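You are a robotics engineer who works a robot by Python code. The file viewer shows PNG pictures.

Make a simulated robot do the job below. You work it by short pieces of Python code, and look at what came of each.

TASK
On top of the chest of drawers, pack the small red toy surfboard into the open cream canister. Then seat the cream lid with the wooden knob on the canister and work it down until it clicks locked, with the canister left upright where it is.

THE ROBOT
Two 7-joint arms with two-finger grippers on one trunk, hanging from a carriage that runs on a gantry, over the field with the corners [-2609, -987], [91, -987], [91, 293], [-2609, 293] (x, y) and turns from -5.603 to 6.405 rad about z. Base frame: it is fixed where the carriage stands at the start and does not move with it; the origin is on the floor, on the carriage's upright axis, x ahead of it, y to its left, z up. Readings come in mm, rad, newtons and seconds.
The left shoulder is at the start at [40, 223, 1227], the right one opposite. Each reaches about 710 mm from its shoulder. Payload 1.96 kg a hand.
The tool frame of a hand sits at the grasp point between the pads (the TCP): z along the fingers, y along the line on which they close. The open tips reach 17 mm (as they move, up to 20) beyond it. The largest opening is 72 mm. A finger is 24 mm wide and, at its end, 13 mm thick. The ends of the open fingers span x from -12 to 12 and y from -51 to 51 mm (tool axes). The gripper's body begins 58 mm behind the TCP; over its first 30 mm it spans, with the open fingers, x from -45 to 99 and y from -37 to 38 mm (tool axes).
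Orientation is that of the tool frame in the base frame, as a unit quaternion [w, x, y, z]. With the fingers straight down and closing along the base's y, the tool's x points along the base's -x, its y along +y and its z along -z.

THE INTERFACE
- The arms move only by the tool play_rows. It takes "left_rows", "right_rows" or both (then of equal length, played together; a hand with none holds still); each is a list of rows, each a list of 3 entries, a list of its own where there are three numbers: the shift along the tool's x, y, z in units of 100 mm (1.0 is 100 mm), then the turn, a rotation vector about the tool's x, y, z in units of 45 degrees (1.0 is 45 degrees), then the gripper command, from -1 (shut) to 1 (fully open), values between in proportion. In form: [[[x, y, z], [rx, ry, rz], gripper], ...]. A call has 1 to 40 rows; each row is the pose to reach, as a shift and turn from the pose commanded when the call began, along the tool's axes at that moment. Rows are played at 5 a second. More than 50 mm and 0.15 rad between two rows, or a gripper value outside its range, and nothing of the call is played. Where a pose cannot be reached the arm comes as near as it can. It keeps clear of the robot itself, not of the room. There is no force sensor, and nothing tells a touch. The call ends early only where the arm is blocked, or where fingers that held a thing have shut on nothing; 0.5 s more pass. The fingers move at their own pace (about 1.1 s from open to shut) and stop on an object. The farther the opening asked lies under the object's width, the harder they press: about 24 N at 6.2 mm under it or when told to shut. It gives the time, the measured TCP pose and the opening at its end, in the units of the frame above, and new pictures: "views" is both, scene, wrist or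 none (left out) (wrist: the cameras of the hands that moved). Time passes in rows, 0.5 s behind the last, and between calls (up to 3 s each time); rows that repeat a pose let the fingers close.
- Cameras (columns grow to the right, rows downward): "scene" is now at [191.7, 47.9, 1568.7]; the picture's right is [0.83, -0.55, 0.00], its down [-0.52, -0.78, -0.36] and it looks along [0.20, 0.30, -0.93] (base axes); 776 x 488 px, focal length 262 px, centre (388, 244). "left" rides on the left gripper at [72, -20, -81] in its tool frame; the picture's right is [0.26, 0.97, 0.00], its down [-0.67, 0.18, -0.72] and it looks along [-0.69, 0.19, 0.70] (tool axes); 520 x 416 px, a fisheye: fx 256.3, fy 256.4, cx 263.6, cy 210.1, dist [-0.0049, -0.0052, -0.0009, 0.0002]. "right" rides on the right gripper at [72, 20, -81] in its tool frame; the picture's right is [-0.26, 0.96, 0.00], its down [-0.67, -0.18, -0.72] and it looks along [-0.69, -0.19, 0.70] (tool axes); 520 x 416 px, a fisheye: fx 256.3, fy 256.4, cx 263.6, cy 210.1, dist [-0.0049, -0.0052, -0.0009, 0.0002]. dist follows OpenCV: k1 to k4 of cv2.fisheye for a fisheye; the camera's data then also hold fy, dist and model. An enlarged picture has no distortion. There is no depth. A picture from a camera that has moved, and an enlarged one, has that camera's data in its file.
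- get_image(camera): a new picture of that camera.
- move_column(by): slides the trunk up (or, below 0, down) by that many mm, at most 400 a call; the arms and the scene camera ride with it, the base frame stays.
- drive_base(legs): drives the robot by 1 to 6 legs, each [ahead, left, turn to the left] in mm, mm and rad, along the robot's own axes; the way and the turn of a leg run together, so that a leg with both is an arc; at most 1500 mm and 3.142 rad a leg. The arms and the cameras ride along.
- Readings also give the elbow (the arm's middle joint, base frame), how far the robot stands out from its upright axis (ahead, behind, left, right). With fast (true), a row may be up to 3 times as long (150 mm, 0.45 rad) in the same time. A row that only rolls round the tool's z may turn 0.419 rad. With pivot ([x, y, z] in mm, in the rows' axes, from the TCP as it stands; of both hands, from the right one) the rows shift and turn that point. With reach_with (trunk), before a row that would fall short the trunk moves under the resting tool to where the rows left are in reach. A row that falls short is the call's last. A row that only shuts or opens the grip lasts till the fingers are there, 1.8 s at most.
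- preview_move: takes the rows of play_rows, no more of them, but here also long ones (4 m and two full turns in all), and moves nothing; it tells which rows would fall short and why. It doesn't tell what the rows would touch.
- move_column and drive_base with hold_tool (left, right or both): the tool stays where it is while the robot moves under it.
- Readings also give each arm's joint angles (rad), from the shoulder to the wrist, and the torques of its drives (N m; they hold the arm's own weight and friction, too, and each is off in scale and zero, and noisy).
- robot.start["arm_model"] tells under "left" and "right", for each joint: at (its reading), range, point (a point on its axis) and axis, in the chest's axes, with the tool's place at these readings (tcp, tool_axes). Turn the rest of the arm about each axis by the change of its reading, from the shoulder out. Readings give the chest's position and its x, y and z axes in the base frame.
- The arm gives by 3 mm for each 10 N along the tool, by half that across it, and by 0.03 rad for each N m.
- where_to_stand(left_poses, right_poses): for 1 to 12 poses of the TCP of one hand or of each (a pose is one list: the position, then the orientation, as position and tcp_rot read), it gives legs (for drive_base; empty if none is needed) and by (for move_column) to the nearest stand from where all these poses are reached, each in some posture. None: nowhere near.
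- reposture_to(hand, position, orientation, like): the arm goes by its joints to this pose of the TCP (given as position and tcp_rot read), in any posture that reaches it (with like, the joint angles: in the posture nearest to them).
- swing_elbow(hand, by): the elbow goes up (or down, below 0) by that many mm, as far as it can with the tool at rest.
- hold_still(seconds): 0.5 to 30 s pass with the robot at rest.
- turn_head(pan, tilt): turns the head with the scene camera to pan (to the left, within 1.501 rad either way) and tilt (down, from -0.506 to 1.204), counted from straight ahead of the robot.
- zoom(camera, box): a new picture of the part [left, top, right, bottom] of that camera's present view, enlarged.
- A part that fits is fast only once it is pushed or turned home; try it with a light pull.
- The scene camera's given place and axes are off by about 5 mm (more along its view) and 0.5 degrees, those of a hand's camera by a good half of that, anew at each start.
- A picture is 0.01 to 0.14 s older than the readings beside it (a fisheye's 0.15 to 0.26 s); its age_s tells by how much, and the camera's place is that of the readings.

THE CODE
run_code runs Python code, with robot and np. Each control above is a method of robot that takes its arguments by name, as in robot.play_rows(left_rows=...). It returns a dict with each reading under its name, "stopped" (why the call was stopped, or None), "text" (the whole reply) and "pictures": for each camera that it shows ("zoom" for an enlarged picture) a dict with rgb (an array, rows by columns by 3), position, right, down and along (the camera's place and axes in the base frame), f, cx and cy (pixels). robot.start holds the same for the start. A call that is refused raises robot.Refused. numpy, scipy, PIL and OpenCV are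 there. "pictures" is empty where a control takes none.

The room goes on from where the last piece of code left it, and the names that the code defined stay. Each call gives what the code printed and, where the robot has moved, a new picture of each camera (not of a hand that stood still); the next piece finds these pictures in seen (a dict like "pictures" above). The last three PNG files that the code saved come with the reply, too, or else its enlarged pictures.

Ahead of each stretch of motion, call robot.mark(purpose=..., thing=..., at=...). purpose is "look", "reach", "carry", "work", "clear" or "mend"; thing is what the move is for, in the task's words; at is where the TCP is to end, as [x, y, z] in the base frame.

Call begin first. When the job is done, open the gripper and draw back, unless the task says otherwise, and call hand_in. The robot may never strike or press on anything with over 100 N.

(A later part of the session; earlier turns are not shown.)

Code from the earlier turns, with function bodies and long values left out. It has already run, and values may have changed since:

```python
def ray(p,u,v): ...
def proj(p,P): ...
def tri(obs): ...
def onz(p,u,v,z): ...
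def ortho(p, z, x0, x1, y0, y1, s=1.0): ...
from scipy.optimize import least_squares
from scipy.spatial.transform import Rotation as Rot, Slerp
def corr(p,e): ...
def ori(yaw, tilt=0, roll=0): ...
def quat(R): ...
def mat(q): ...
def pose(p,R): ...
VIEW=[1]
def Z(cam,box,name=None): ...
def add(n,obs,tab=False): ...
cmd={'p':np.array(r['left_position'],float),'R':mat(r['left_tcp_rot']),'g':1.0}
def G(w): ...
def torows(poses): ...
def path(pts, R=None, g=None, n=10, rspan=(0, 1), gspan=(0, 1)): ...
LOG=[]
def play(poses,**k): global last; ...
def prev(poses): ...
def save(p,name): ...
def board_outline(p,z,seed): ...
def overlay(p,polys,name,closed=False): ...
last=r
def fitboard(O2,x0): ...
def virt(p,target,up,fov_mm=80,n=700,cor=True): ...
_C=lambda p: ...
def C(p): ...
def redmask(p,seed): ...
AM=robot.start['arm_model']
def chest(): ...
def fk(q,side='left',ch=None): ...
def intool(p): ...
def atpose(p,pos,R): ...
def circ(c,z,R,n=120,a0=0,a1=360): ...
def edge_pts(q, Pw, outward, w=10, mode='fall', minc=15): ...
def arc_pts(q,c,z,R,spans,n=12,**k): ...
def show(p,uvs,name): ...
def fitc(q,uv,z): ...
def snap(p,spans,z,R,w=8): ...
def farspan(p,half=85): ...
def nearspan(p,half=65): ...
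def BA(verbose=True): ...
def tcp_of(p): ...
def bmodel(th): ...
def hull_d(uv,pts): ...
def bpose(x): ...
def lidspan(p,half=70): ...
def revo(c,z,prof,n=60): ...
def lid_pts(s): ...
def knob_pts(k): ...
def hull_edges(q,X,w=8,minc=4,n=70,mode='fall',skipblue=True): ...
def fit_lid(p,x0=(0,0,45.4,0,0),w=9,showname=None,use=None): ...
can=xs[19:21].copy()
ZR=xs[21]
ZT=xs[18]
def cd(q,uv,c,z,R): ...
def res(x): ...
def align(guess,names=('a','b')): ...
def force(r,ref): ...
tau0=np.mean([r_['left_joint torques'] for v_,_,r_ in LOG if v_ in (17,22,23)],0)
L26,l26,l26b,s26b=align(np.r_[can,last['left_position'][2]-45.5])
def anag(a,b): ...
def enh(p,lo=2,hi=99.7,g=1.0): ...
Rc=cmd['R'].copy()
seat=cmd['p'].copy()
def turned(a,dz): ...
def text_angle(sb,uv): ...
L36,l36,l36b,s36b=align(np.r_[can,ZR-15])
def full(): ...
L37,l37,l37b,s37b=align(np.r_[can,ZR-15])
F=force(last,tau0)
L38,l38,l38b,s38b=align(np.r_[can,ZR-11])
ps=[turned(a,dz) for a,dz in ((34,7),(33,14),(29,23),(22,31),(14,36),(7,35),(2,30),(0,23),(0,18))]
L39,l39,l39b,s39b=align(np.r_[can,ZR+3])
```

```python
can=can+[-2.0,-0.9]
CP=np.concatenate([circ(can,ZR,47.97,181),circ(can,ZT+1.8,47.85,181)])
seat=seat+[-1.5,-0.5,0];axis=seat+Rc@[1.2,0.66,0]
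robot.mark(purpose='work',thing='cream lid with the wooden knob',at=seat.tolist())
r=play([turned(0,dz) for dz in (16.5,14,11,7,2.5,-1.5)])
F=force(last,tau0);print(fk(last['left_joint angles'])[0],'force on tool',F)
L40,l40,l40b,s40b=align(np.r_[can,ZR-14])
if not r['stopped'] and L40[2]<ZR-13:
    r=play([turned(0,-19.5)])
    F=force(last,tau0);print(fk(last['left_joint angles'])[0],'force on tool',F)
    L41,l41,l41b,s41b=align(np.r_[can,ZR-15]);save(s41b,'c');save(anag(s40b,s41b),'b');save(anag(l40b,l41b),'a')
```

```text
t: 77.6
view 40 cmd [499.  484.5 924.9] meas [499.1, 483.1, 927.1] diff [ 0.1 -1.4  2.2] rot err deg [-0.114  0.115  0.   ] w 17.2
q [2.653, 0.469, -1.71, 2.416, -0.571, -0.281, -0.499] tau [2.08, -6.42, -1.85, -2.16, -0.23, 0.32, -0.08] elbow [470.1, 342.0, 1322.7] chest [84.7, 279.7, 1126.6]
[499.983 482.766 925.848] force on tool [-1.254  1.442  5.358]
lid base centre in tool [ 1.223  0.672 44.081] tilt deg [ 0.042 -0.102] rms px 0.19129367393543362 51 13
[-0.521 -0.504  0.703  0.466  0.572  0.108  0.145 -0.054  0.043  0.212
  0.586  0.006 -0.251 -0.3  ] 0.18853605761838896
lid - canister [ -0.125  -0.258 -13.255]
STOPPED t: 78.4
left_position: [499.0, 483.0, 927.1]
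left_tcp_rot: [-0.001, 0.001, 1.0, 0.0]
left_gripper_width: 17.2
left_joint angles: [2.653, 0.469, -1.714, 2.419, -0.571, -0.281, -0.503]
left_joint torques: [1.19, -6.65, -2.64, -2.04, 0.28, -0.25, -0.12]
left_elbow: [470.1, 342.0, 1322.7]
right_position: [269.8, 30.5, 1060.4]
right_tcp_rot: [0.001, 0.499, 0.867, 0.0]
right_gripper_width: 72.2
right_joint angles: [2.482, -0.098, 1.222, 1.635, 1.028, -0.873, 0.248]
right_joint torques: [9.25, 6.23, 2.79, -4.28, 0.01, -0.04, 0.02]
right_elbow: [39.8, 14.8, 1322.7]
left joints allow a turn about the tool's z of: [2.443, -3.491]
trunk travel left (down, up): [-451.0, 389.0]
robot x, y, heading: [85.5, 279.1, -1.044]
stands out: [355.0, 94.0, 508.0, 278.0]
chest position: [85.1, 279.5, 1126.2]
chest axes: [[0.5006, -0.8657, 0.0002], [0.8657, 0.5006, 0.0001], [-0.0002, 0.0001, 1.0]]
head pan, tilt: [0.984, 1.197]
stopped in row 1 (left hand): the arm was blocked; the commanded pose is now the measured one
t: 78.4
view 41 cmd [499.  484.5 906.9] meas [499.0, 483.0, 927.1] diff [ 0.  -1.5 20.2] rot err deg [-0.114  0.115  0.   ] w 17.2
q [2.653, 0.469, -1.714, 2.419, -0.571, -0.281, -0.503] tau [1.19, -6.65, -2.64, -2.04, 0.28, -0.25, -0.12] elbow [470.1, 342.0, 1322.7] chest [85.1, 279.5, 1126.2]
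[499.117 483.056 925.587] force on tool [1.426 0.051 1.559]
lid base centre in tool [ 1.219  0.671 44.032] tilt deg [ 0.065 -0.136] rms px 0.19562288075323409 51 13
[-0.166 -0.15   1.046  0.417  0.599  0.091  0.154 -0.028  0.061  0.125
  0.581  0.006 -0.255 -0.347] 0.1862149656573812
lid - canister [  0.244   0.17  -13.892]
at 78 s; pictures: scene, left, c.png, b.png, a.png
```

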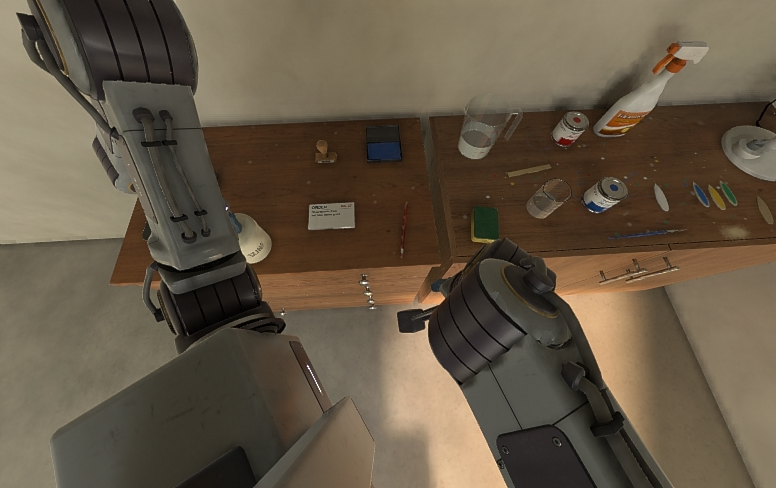

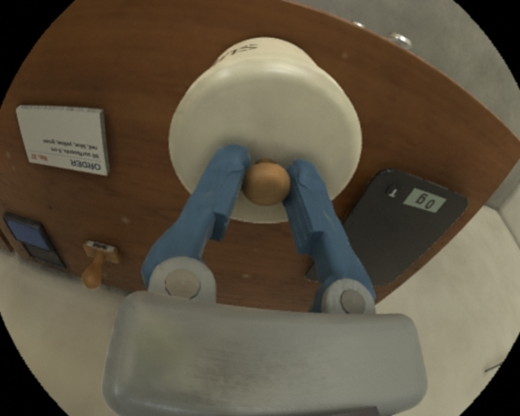

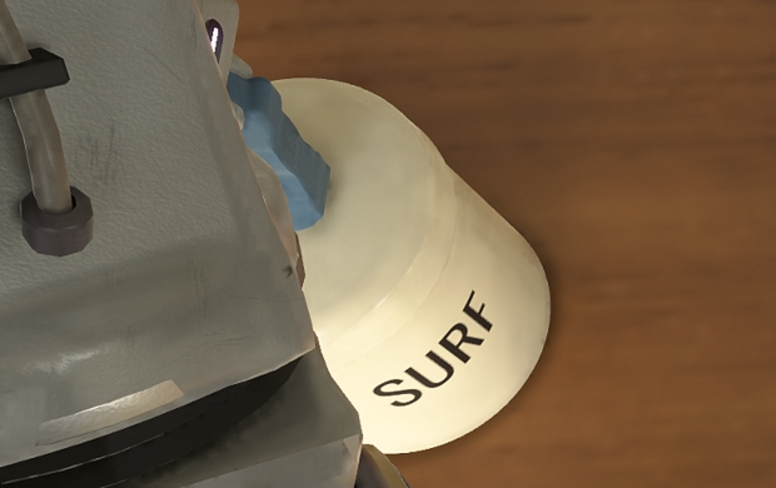

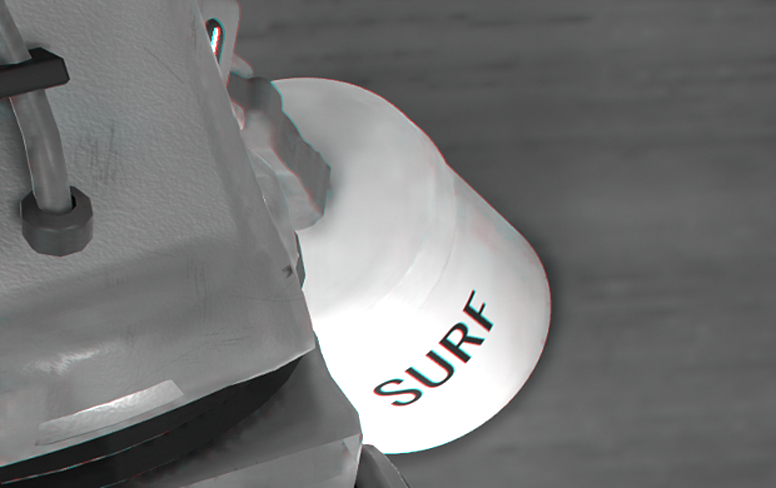

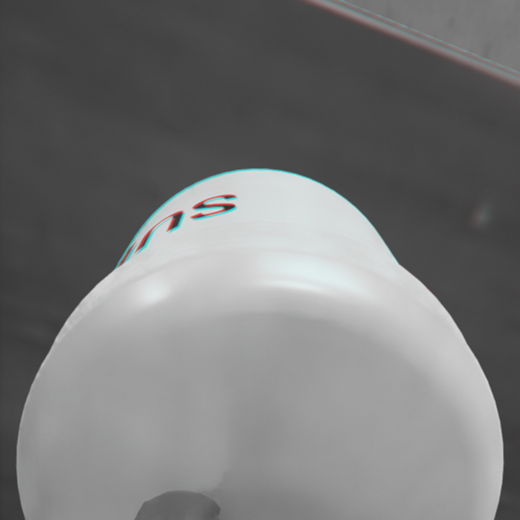

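```python
cmd['p']=np.array([499.0,483.2,926.3]);cmd['R']=mat(last['left_tcp_rot']);Rc=cmd['R'].copy();seat=cmd['p'].copy();axis=seat+Rc@[1.2,0.66,0]
robot.mark(purpose='work',thing='cream lid with the wooden knob',at=(seat+[0,0,3.5]).tolist())
r=play([turned(0,dz) for dz in (0.6,1.6,2.7,3.5)])
F=force(last,tau0);print(fk(last['left_joint angles'])[0],'force on tool',F)
L42,l42,l42b,s42b=align(np.r_[can,ZR-11]);save(s42b,'c');save(anag(s41b,s42b),'b');save(anag(l41b,l42b),'a')
```

```text
t: 79.4
view 42 cmd [499.  483.2 929.8] meas [498.4, 483.2, 928.9] diff [-0.6  0.  -0.9] rot err deg [0.    0.115 0.   ] w 17.2
q [2.655, 0.461, -1.719, 2.419, -0.572, -0.293, -0.503] tau [1.87, -8.18, -2.74, -2.23, -0.08, -0.17, -0.08] elbow [470.2, 339.8, 1324.6] chest [84.7, 279.6, 1126.6]
[498.5   482.973 928.12 ] force on tool [ 1.013  2.383 -5.099]
lid base centre in tool [ 1.215  0.673 44.045] tilt deg [ 0.058 -0.121] rms px 0.19836234752413517 51 13
[-0.683 -0.181 -0.199  0.975  0.55   0.196  0.106 -0.044  0.032  0.237
  0.444  0.006 -0.404 -0.321] 0.22671337411003803
lid - canister [ -0.172   0.097 -11.166]
at 79 s; pictures: scene, c.png, b.png, a.png
```

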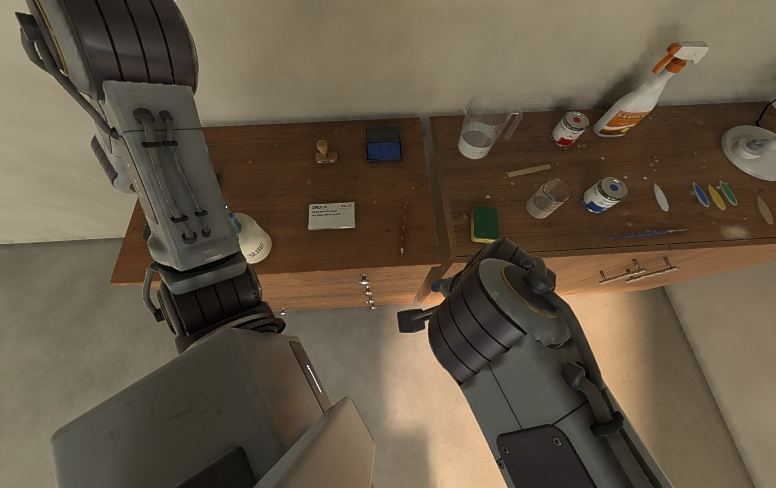

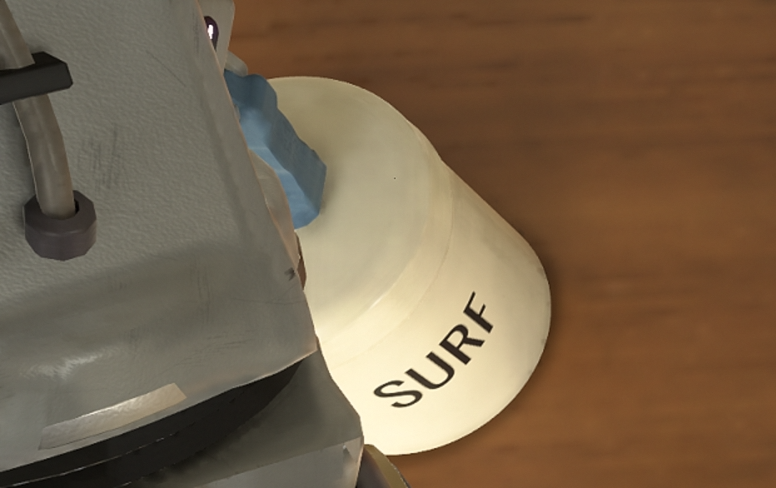

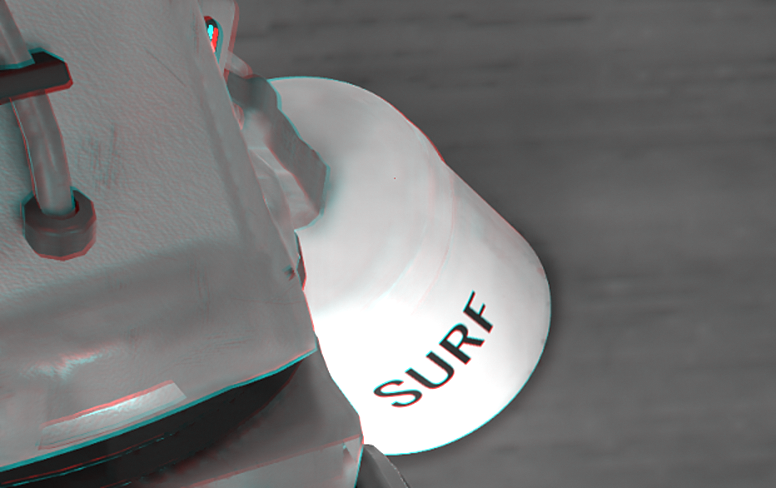

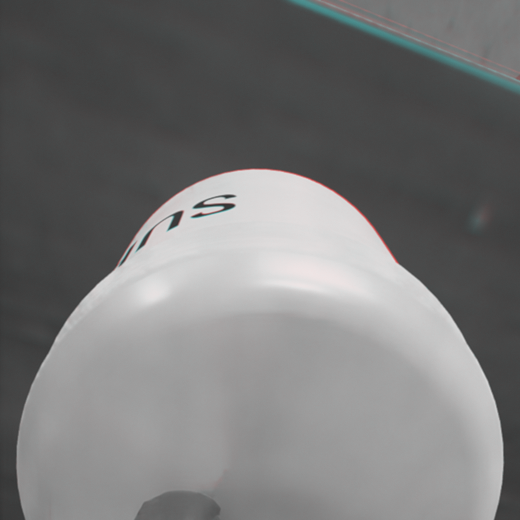

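```python
robot.mark(purpose='mend',thing='cream lid with the wooden knob',at=seat.tolist())
r=play([turned(0,dz) for dz in (7,15,24,31,33,30,24,17,12,8)])
F=force(last,tau0);print('force on tool',F)
if F[2]<6 and not r['stopped']:
    robot.mark(purpose='work',thing='cream lid with the wooden knob',at=seat.tolist())
    r=play([turned(a,dz) for a,dz in ((0,4),(0,-1),(0,-6),(0,-8),(0,-6),(0,-2),(0,0),(3,0),(10,0),(18,0),(26,0),(30,0))])
    F=force(last,tau0);print(fk(last['left_joint angles'])[0],'force on tool',F)
L44,l44,l44b,s44b=align(np.r_[can,ZR-14]);save(s44b,'c');save(anag(s41b,s44b),'b');save(anag(l41b,l44b),'a')
```

```text
t: 81.9
view 43 cmd [499.  483.2 934.3] meas [498.1, 484.5, 932.9] diff [-0.9  1.3 -1.4] rot err deg [-0.114  0.229  0.   ] w 17.2
q [2.658, 0.447, -1.73, 2.417, -0.572, -0.311, -0.503] tau [1.46, -7.49, -2.49, -2.15, 0.01, -0.01, -0.13] elbow [465.4, 339.2, 1325.8] chest [84.7, 279.6, 1126.6]
force on tool [ 0.722  1.375 -1.256]
t: 84.9
view 44 cmd [498.508 482.689 926.3  ] meas [496.8, 482.5, 927.1] diff [-1.708 -0.189  0.8  ] rot err deg [-0.058 -0.099 -0.154] w 17.2
q [2.63, 0.468, -1.719, 2.424, -0.597, -0.278, -1.026] tau [1.11, -7.62, -2.45, -1.54, 0.02, -0.27, -0.13] elbow [470.3, 338.3, 1323.4] chest [84.9, 279.7, 1126.6]
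[498.157 482.559 926.436] force on tool [ 2.513  2.168 -3.317]
lid base centre in tool [ 1.175  0.656 44.068] tilt deg [ 0.031 -0.161] rms px 0.19171389243007297 51 14
[-0.404 -0.147  0.854  0.931  0.444  0.126  0.045  0.03   0.044 -0.159
  0.239  0.009 -0.429 -0.272] 0.1989036695574605
lid - canister [  0.07    0.155 -13.102]
at 85 s; pictures: scene, left, c.png, b.png, a.png
```

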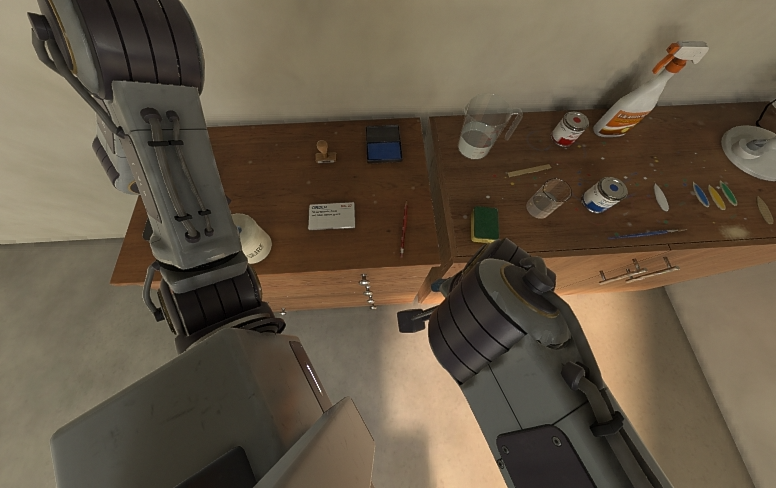

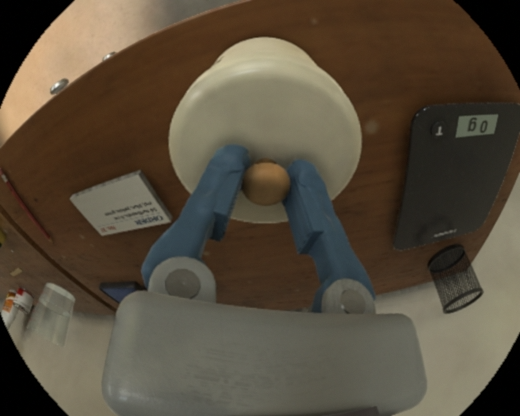

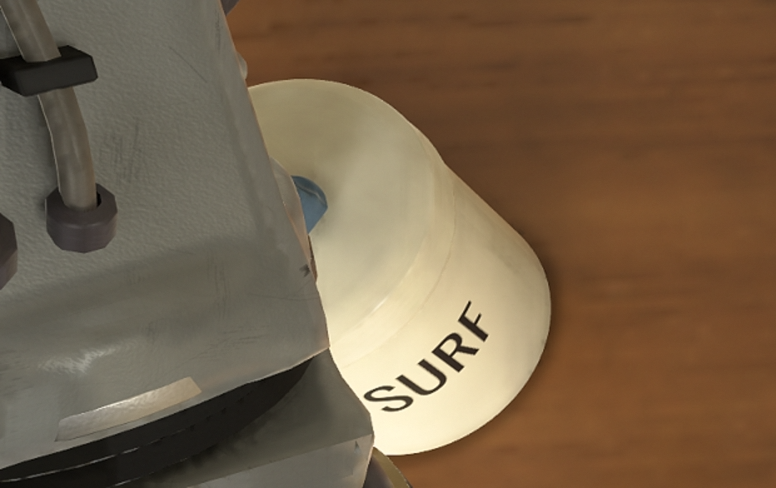

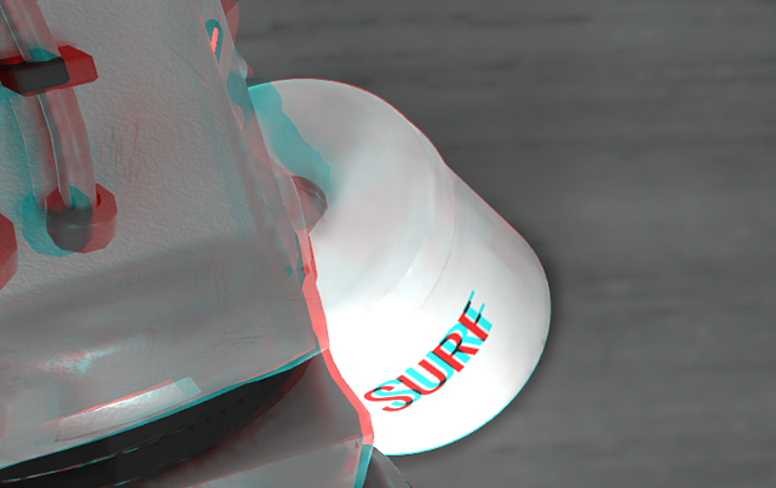

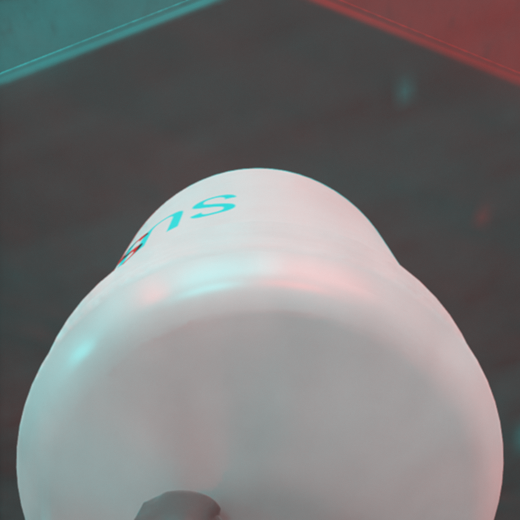

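```python
print(text_angle(s44b,(467,302)))
def ik(p,R,q0,side,ch):
    rg=np.array(AM[side]['range'])
    def res(q):
        a,B,_,_=fk(q,side,ch);return np.r_[(a-p)/1.0,Rot.from_matrix(B@R.T).as_rotvec()*200,(q-q0)*1.0]
    s=least_squares(res,np.clip(q0,rg[:,0]+1e-3,rg[:,1]-1e-3),bounds=(rg[:,0],rg[:,1]));return s.x,np.linalg.norm(s.fun[:6])
def chs(x,y,h,z=1126.6): return np.array([x,y,z]),Rot.from_euler('z',h,degrees=True).as_matrix()
cn=np.array([496.5,484.2])
for psi in (35,45,55):
    u=np.array([np.cos(np.radians(psi)),np.sin(np.radians(psi))]);pr=np.r_[cn-47*u,860];Rr=ori(psi,55)
    print(psi,robot.where_to_stand(left_poses=[pose([498,483,926],ori(0))],right_poses=[pose(pr,Rr)])['text'])
    for h in (-35,-20):
        ch=chs(85,280,h);q=np.array(last['right_joint angles']);p0,R0r,_,_=fk(q,'right',ch);sl=Slerp([0,1],Rot.from_matrix([R0r,Rr]))
        for t in np.linspace(.1,1,10): q,e=ik(p0+(pr-p0)*t,sl(t).as_matrix(),q,'right',ch)
        print('  h',h,'start',p0,'q',q,round(e,2),'elbow',fk(q,'right',ch)[2][3])
q=np.array(last['left_joint angles'])
for h in np.arange(-55,-14,5):
    q,e=ik(np.array([498,483,960.]),ori(-30),q,'left',chs(85,280,h))
    if h in(-35,-20):print(h,q,e,fk(q,'left',chs(85,280,h))[2][3])
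```

```text
(np.float64(-108.95059455873367), np.float64(859.4588931066702), array([496.386, 484.193]))
35 legs: [[0.0, 0.0, 1.047]]
by: 0.0
  h -35 start [ 358.463  131.302 1059.387] q [ 0.576 -0.401  1.601  1.311  0.101  0.734 -2.433] 41.81 elbow [165.873 106.996 935.009]
  h -20 start [ 387.631  207.147 1059.387] q [ 0.855 -0.401  1.562  1.242  0.195  0.89  -1.982] 0.11 elbow [252.344 117.658 976.278]
45 legs: [[0.0, 0.0, 1.047]]
by: 0.0
  h -35 start [ 358.463  131.302 1059.387] q [ 0.685 -0.401  1.638  1.259  0.299  0.593 -2.346] 36.7 elbow [183.022  94.928 950.482]
  h -20 start [ 387.631  207.147 1059.387] q [ 1.229 -0.401  1.319  1.246  0.355  0.576 -1.491] 0.02 elbow [ 290.612  102.89  1043.267]
55 legs: [[0.0, 0.0, 1.047]]
by: 0.0
  h -35 start [ 358.463  131.302 1059.387] q [ 0.822 -0.401  1.629  1.194  0.433  0.396 -2.266] 37.83 elbow [201.477  82.025 971.969]
  h -20 start [ 387.631  207.147 1059.387] q [ 1.388 -0.401  1.169  1.218  0.261  0.302 -1.413] 0.01 elbow [ 299.841   98.237 1074.093]
-35 [ 2.485 -0.083 -1.123  2.344 -0.693 -0.435 -0.59 ] 0.0013534046163272981 [ 386.134  345.011 1326.532]
-20 [ 2.451 -0.272 -0.815  2.142 -0.757 -0.489 -0.349] 0.0011205713728428795 [ 348.695  367.106 1312.139]
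at 85 s; pictures: scene
```

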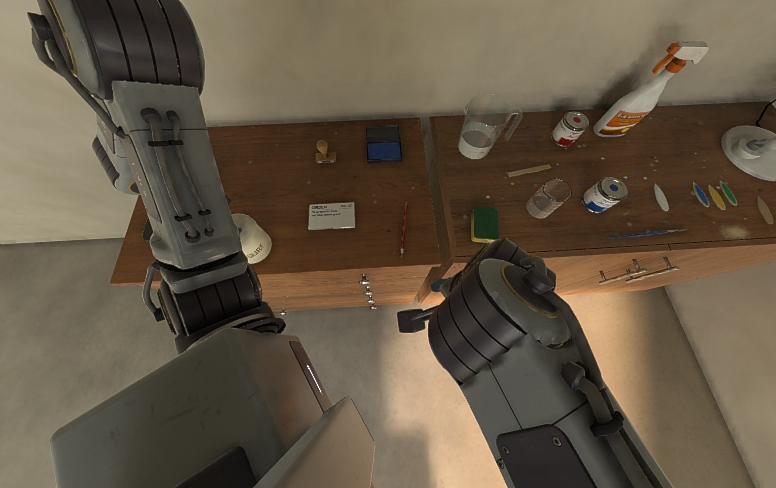

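```python
r=play([turned(a,0) for a in (33,40,48,56,64,72,77,80)])
F=force(last,tau0);print(fk(last['left_joint angles'])[0],'force on tool',F)
L45,l45,l45b,s45b=align(np.r_[can,ZR-14]);save(s45b,'c');save(anag(s44b,s45b),'b');save(anag(l44b,l45b),'a')
```

```text
t: 86.9
view 45 cmd [497.357 482.567 926.3  ] meas [498.0, 481.6, 925.8] diff [ 0.643 -0.967 -0.5  ] rot err deg [0.035 0.156 0.093] w 17.2
q [2.59, 0.476, -1.726, 2.424, -0.641, -0.272, -1.895] tau [1.43, -6.99, -3.0, -2.07, 0.19, -0.19, -0.13] elbow [480.2, 333.7, 1315.2] chest [84.9, 279.5, 1126.6]
[497.85  482.692 925.87 ] force on tool [ 1.647  0.307 -0.641]
lid base centre in tool [ 1.169  0.663 44.087] tilt deg [ 0.013 -0.198] rms px 0.20720979841723874 50 11
[-0.802 -0.1    0.285  0.728  0.34   0.146 -0.036  0.102  0.035 -0.458
 -0.128 -0.006 -0.329 -0.217] 0.20200254491833577
lid - canister [ -0.509   0.22  -13.681]
at 87 s; pictures: scene, left, c.png, b.png, a.png
```

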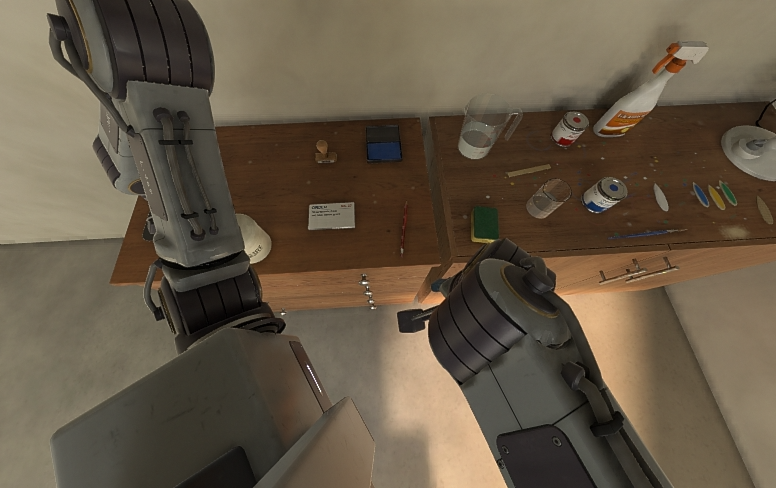

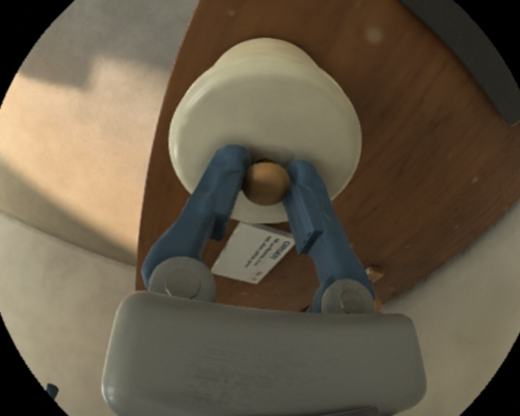

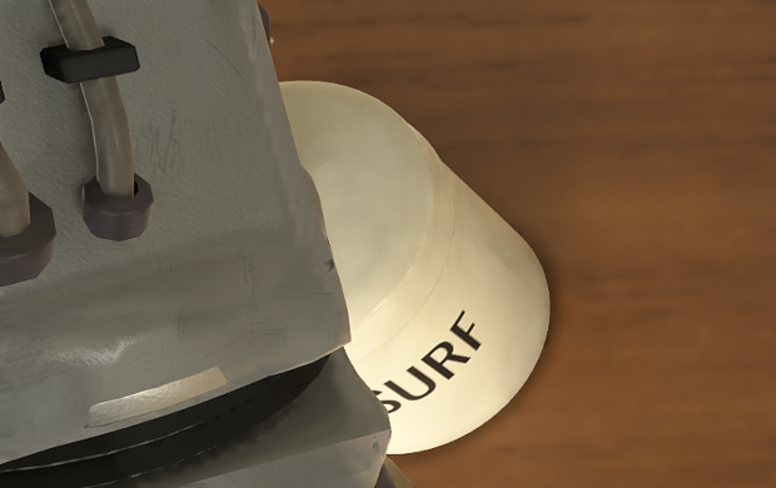

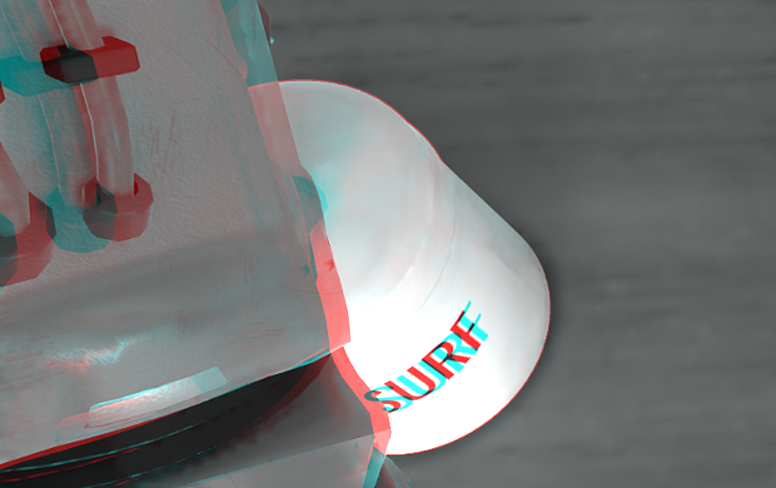

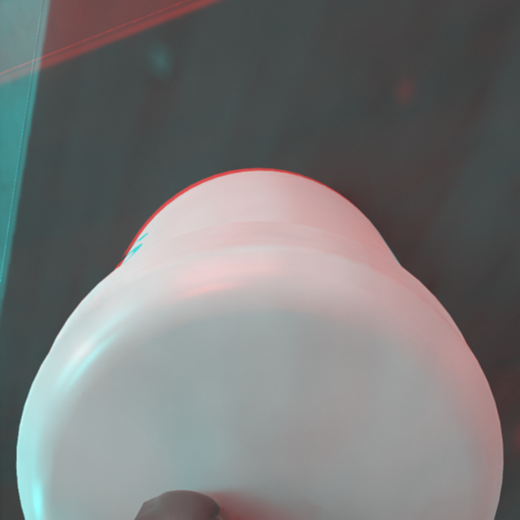

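```python
r=play([turned(80,dz) for dz in (-2,-5.5,-8,-9)])
F=force(last,tau0);print(fk(last['left_joint angles'])[0],'force on tool',F)
L46,l46,l46b,s46b=align(np.r_[can,last['left_position'][2]-45.3]);save(s46b,'c');save(anag(s45b,s46b),'b');save(anag(l45b,l46b),'a')
```

```text
t: 87.9
view 46 cmd [497.357 482.567 917.3  ] meas [496.8, 482.7, 924.9] diff [-0.557  0.133  7.6  ] rot err deg [0.035 0.156 0.093] w 17.2
q [2.588, 0.48, -1.721, 2.426, -0.639, -0.265, -1.894] tau [2.0, -3.57, 0.42, -1.31, -0.29, 0.86, -0.07] elbow [476.0, 334.1, 1316.9] chest [84.5, 280.2, 1126.8]
[496.906 483.204 924.849] force on tool [-3.35   0.865 22.936]
lid base centre in tool [ 1.173  0.658 44.1  ] tilt deg [ 0.02  -0.165] rms px 0.20283972131902317 51 11
[-0.564 -0.036  0.722  0.667  0.361  0.124 -0.031  0.104  0.039 -0.484
 -0.108  0.    -0.331 -0.235] 0.20245153686098857
lid - canister [ -0.264   0.303 -14.464]
at 88 s; pictures: scene, c.png, b.png, a.png
```

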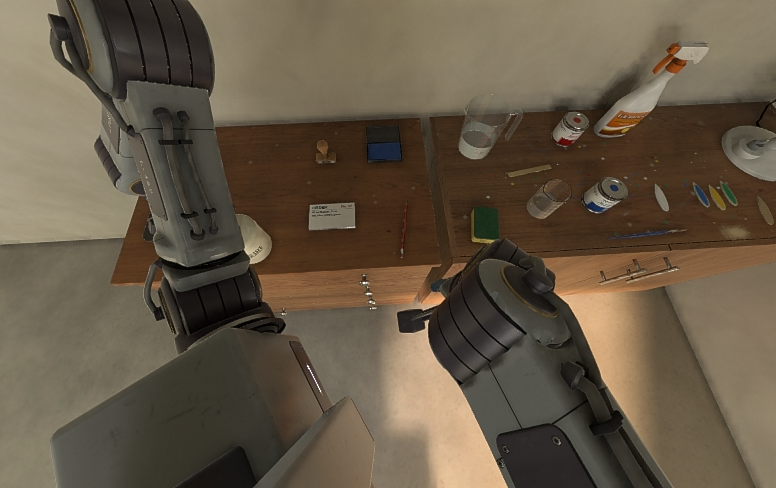

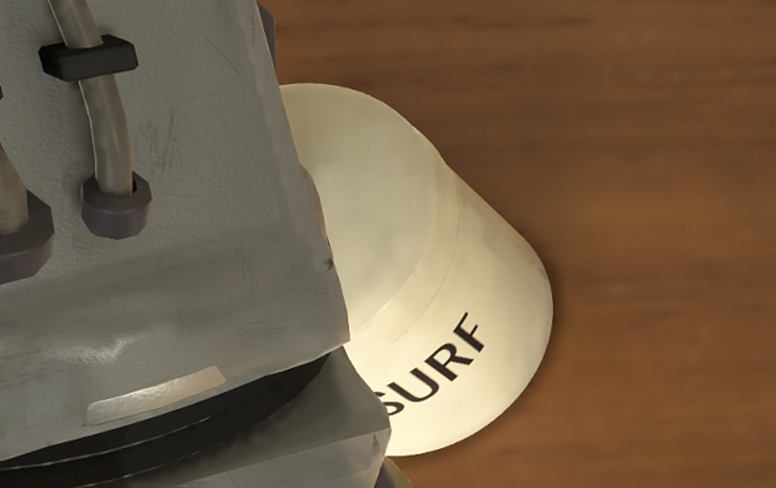

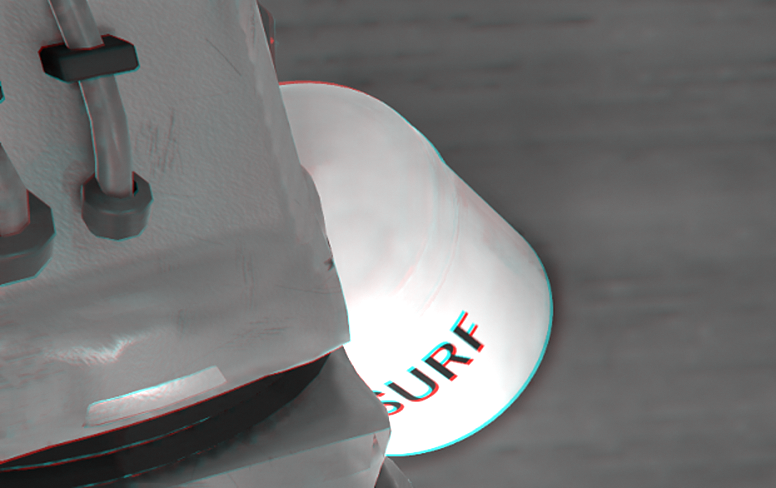

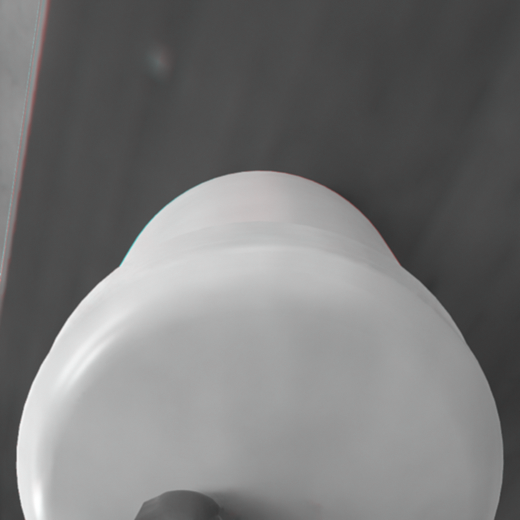

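```python
r=play([turned(80,dz) for dz in (-10.5,-12,-12,-12,-12)])
F=force(last,tau0);print(fk(last['left_joint angles'])[0],'force on tool',F)
L47,l47,l47b,s47b=align(np.r_[can,last['left_position'][2]-45.3]);f47=full()
if not r['stopped']:
    r=play([turned(80,dz) for dz in (-9,-5,-2,-0.3,1.2,2.5,3)])
    F=force(last,tau0);print(fk(last['left_joint angles'])[0],'force on tool',F)
    L48,l48,l48b,s48b=align(np.r_[can,last['left_position'][2]-45.3]);save(s48b,'c');save(anag(s45b,s48b),'b');save(anag(l47b,l48b),'a')
```

```text
t: 89.0
view 47 cmd [497.357 482.567 914.3  ] meas [496.9, 482.8, 924.8] diff [-0.457  0.233 10.5  ] rot err deg [0.035 0.156 0.093] w 17.2
q [2.59, 0.482, -1.724, 2.428, -0.641, -0.265, -1.897] tau [1.66, -1.49, 0.61, -1.12, 0.33, 1.08, -0.09] elbow [476.9, 333.7, 1314.4] chest [85.5, 279.8, 1127.5]
[497.203 482.437 925.441] force on tool [-3.501 -2.263 32.981]
lid base centre in tool [ 1.163  0.665 44.085] tilt deg [ 0.028 -0.186] rms px 0.20545265246389022 51 11
[-0.569 -0.011  0.837  0.649  0.335  0.106 -0.053  0.13   0.038 -0.579
 -0.201 -0.004 -0.324 -0.221] 0.21145544123013918
lid - canister [ -0.299   0.341 -14.45 ]
t: 90.7
view 48 cmd [497.357 482.567 929.3  ] meas [495.8, 482.6, 928.2] diff [-1.557  0.033 -1.1  ] rot err deg [-0.053  0.229  0.093] w 17.2
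q [2.59, 0.468, -1.733, 2.428, -0.642, -0.283, -1.895] tau [1.84, -7.87, -3.33, -2.46, 0.15, -0.15, -0.06] elbow [477.6, 330.6, 1315.4] chest [83.2, 280.0, 1127.0]
[494.53  483.088 928.314] force on tool [ 1.148  0.929 -4.554]
lid base centre in tool [ 1.157  0.658 44.079] tilt deg [ 0.065 -0.188] rms px 0.2030808520900962 51 11
[-0.768 -0.007  0.576  1.741  0.643  0.198  0.045  0.06   0.061 -0.305
  0.211  0.017 -0.488 -0.383] 0.24968061237074712
lid - canister [ -0.235   0.436 -11.289]
at 91 s; pictures: scene, left, c.png, b.png, a.png
```

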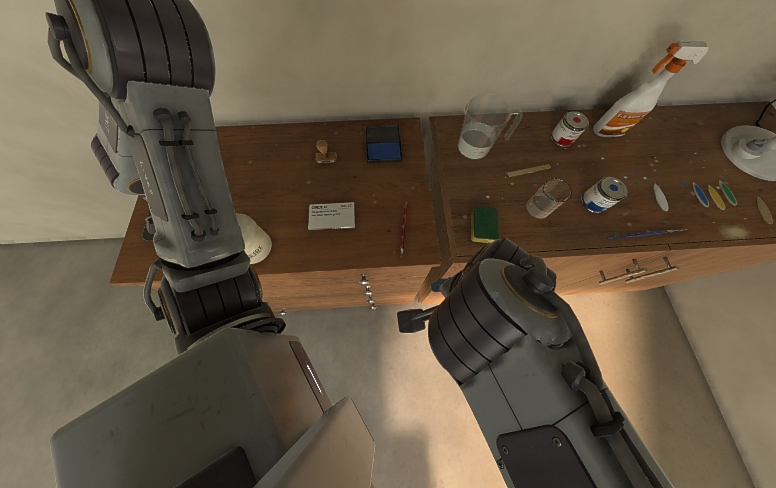

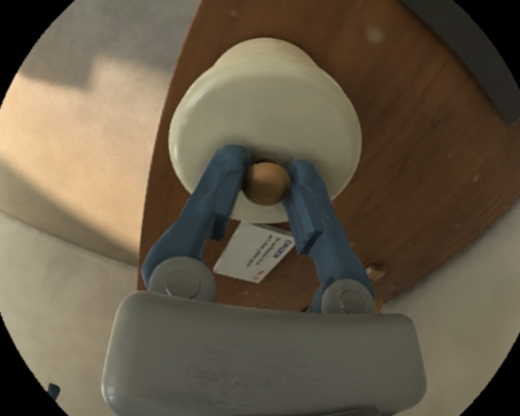

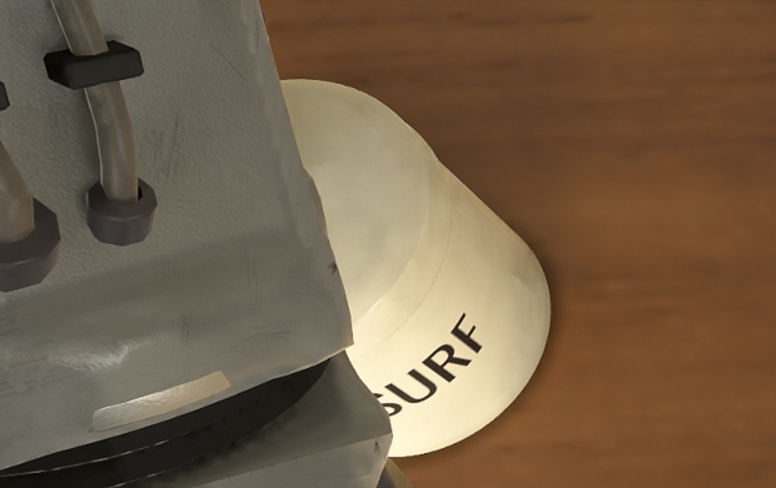

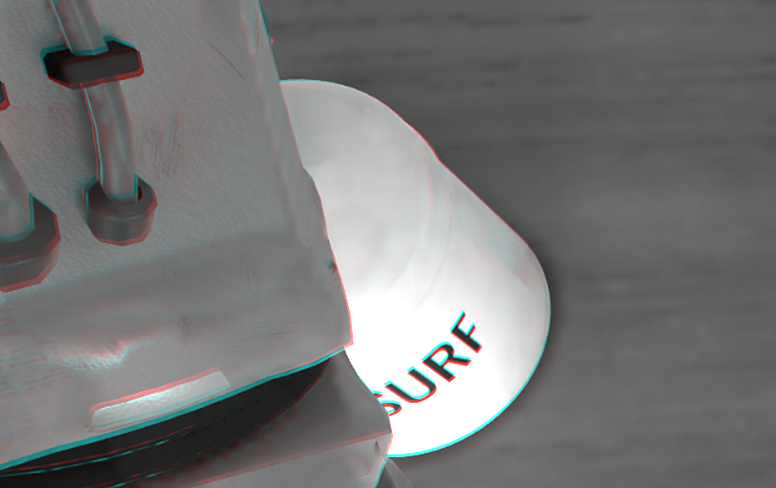

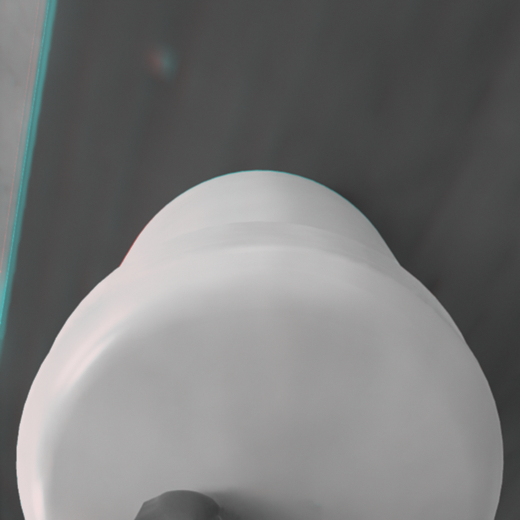

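```python
save(np.concatenate([anag(l36b,l47b),anag(l26b,l41b),anag(l40b,l47b)],1),'a')
seat=seat+[-0.5,0,0];axis=axis+[-0.5,0,0]
robot.mark(purpose='mend',thing='open cream canister',at=(seat+[0,0,42]).tolist())
ps=[turned(a,dz) for a,dz in ((80,0),(80,-4),(77,-5),(70,-5),(62,-5),(54,-5),(46,-5),(41,-4.5),(40,-1),(40,5),(39,14),(35,24),(27,33),(19,39),(11,42))]
r=play(ps)
s49=Z('scene',[190,183,290,268],'c');s49b=Z('scene',[210,203,290,268],'b')
```

```text
t: 94.2
view 49 cmd [498.352 482.983 968.3  ] meas [496.7, 482.9, 965.7] diff [-1.652 -0.083 -2.6  ] rot err deg [ 0.011  0.23  -0.021] w 17.2
q [2.665, 0.319, -1.808, 2.428, -0.597, -0.447, -0.698] tau [1.85, -6.76, -2.78, -3.02, 0.03, -0.11, -0.03] elbow [443.3, 319.0, 1339.4] chest [83.2, 280.1, 1127.1]
at 94 s; pictures: scene, left, a.png, c.png, b.png
```

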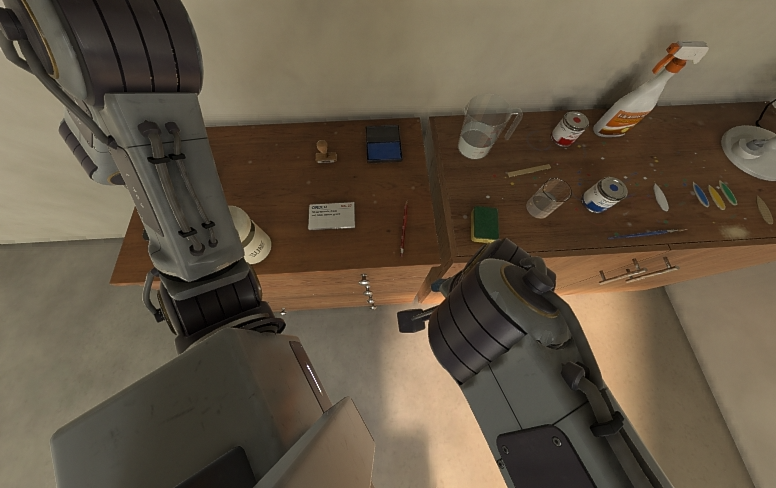

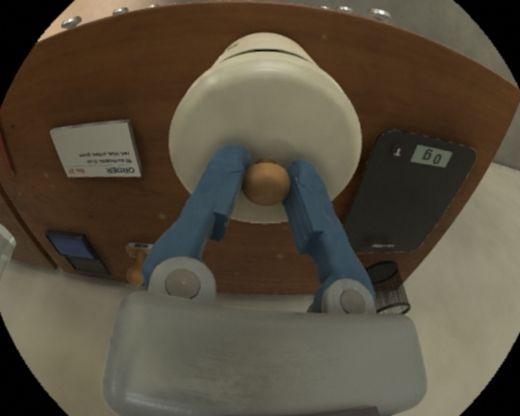

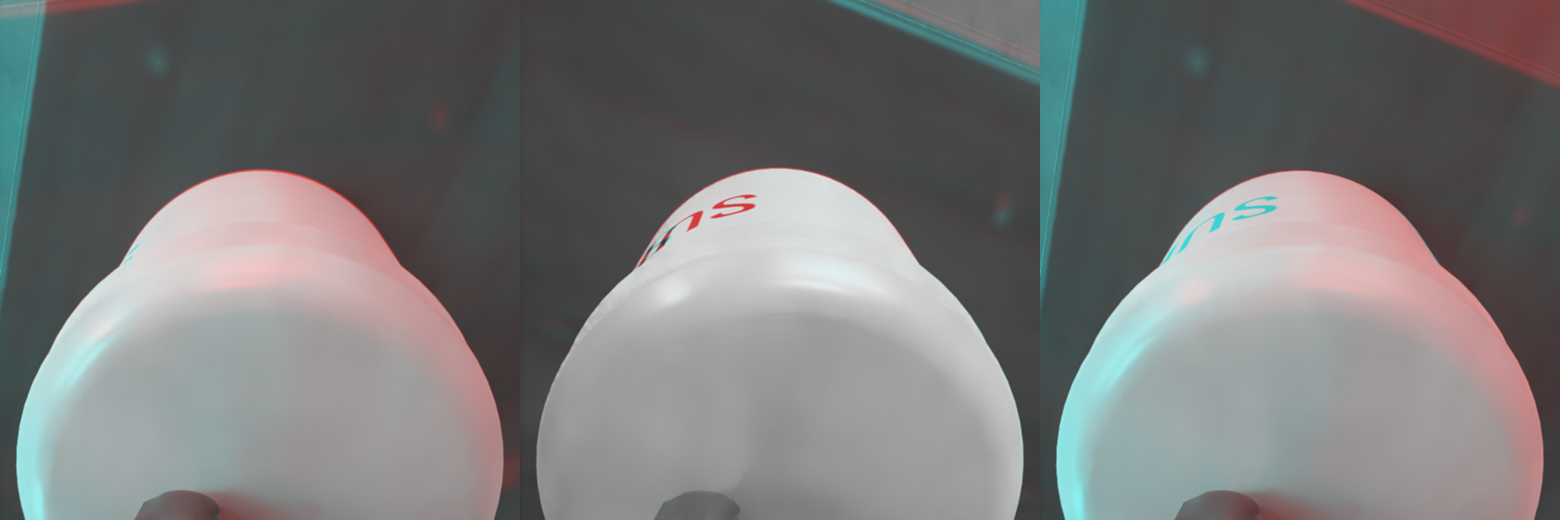

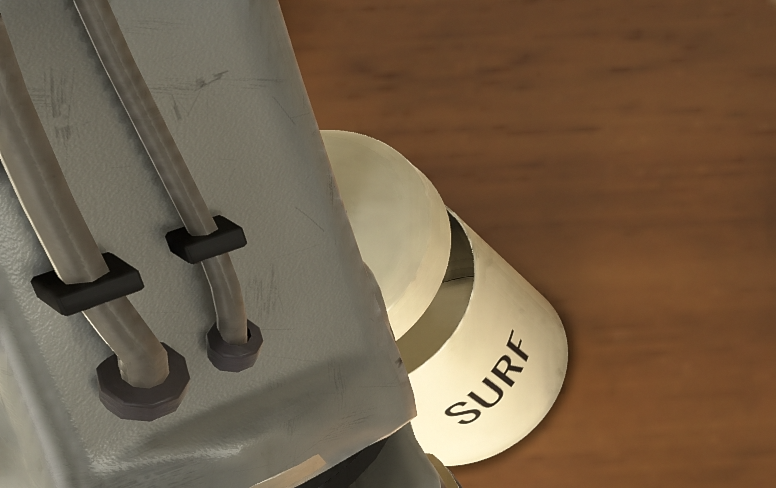

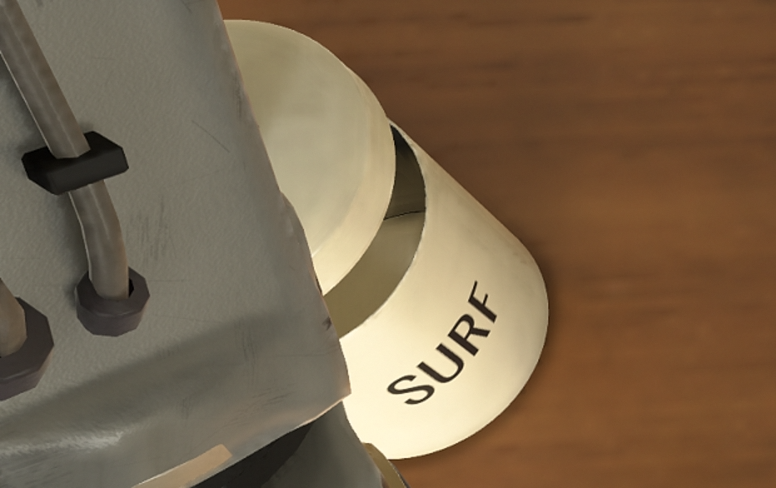

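```python
ta=text_angle(s49b,(476,282));print(ta);can=ta[2].copy()
CP=np.concatenate([circ(can,ZR,47.97,181),circ(can,ZT+1.8,47.85,181)])
psi=50;u=np.array([np.cos(np.radians(psi)),np.sin(np.radians(psi)),0]);pr=np.r_[can,860]-47*u
robot.mark(purpose='reach',thing='open cream canister',at=pr.tolist())
r=robot.drive_base(legs=[[0,0,0.87]],hold_tool='left');last=r;VIEW[0]+=1
print(r['text'])
```

```text
(np.float64(-97.75817066025958), np.float64(857.940967495174), array([494.799, 484.755]))
t: 101.5
left_position: [499.0, 476.6, 967.0]
left_tcp_rot: [-0.005, 0.104, 0.995, -0.001]
left_gripper_width: 17.2
left_joint angles: [2.438, -0.361, -0.66, 1.96, -0.806, -0.565, 0.117]
left_joint torques: [10.53, -0.51, -3.66, -3.45, -0.03, -0.07, -0.05]
left_elbow: [325.3, 383.4, 1301.9]
right_position: [394.3, 255.1, 1059.8]
right_tcp_rot: [0.001, 0.095, 0.995, 0.0]
right_gripper_width: 72.2
right_joint angles: [2.48, -0.098, 1.222, 1.637, 1.026, -0.869, 0.248]
right_joint torques: [8.74, 6.48, 2.82, -4.0, -0.02, -0.01, 0.03]
right_elbow: [253.2, 72.1, 1324.4]
trunk travel left (down, up): [-451.0, 389.0]
robot x, y, heading: [85.0, 280.9, -0.194]
stands out: [416.0, 94.0, 321.0, 278.0]
chest position: [84.4, 279.2, 1127.6]
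chest axes: [[0.9815, -0.1915, 0.0], [0.1915, 0.9815, -0.0001], [0.0, 0.0001, 1.0]]
head pan, tilt: [0.984, 1.197]
at 102 s; pictures: scene, right, left
```

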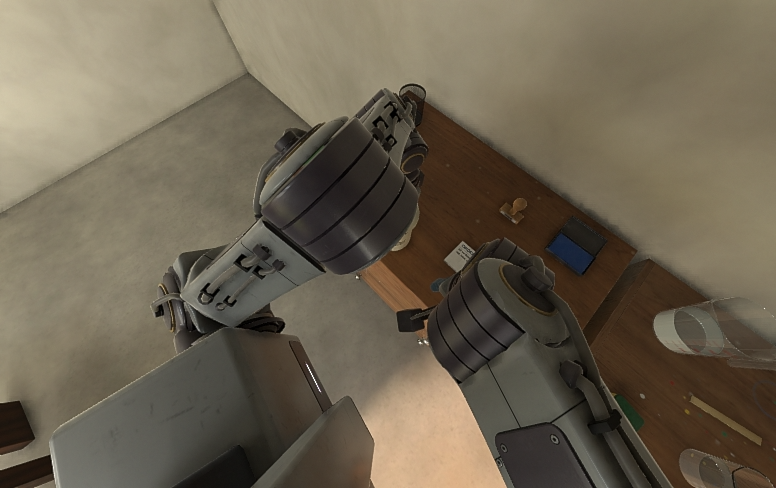

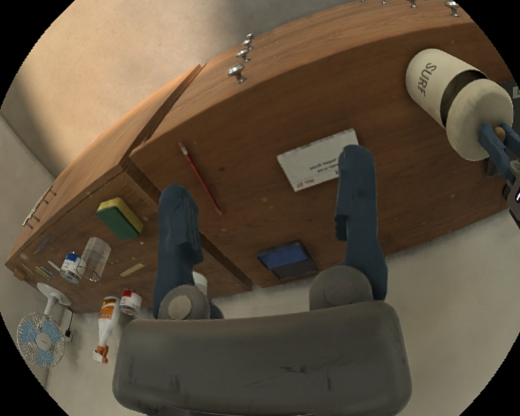

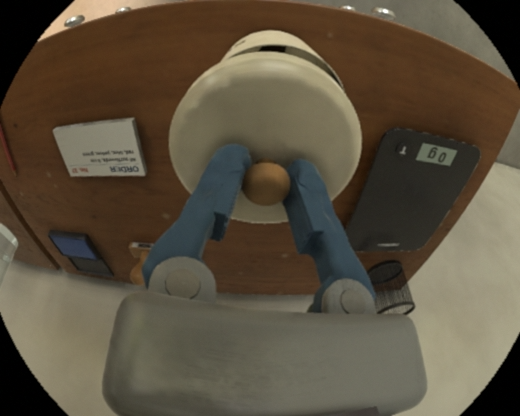

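```python
cmd.update(p=np.array(last['left_position'],float),R=mat(last['left_tcp_rot']),g=-1)
cmdR=dict(p=np.array(last['right_position'],float),R=mat(last['right_tcp_rot']),g=1.0)
def withR(fn,*a,**k):
    sv_=dict(cmd);cmd.update(cmdR)
    try: return fn(*a,**k)
    finally: cmd.update(sv_)
def play2(lp=None,rp=None,preview=False):
    global last
    kw={}
    if lp: kw['left_rows']=torows(lp)
    if rp: kw['right_rows']=withR(torows,rp)
    if preview: t=robot.preview_move(**kw)['text'];print(t);return t.startswith('every')
    r=robot.play_rows(**kw);last=r;VIEW[0]+=1
    if r['stopped']: print('STOPPED',r['text'])
    for ps,c,s in ((lp,cmd,'left'),(rp,cmdR,'right')):
        if ps: c.update(p=np.array(ps[-1][0],float),R=ps[-1][1],g=ps[-1][2])
        e=Rot.from_matrix(mat(r[s+'_tcp_rot'])@c['R'].T).as_rotvec()
        print(s,'cmd',c['p'],'meas',r[s+'_position'],'fk',fk(r[s+'_joint angles'],s)[0],'rot err',np.degrees(e),'w',r[s+'_gripper_width'])
        print('  q',r[s+'_joint angles'],'tau',r[s+'_joint torques'],'elbow',r[s+'_elbow'])
    print('view',VIEW[0],'t',r['t'],'chest',r['chest position'])
    LOG.append((VIEW[0],dict(cmd),{a:b for a,b in r.items() if a!='pictures'}))
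    return r
LIH=np.array([1.18,0.66,0])
def lidpose(c,z,yaw): 
    R=ori(yaw);return (np.r_[c,z]-R@LIH,R,-1)
Rr=ori(psi,55)
tgt=lidpose(can,952,140)
lp=path([tgt[0]],tgt[1],n=26)
rp=withR(path,[pr-70*u+[0,0,50],pr-22*u],Rr,n=26,rspan=(0,.85))
if play2(lp,rp,preview=True): r=play2(lp,rp)
```

```text
every row is in reach
left cmd [494.319 486.019 952.   ] meas [493.1, 486.0, 951.5] fk [495.284 485.527 951.836] rot err [-0.118 -0.323 -0.24 ] w 17.2
  q [2.618, 0.077, -0.169, 2.035, -0.024, -0.572, 2.463] tau [10.0, -2.49, 0.27, -3.72, 0.01, -0.11, -0.04] elbow [321.7, 487.4, 1340.6]
right cmd [450.447 431.898 860.   ] meas [450.2, 432.7, 859.5] fk [449.988 432.372 861.389] rot err [-0.043  0.04   0.012] w 72.2
  q [1.571, -0.274, 1.03, 1.532, 0.23, 0.576, -1.066] tau [9.87, 0.79, 6.02, -0.46, -1.3, 0.46, -0.02] elbow [339.9, 99.2, 1109.8]
view 51 t 107.2 chest [84.4, 279.2, 1127.5]
at 107 s; pictures: scene, right, left
```

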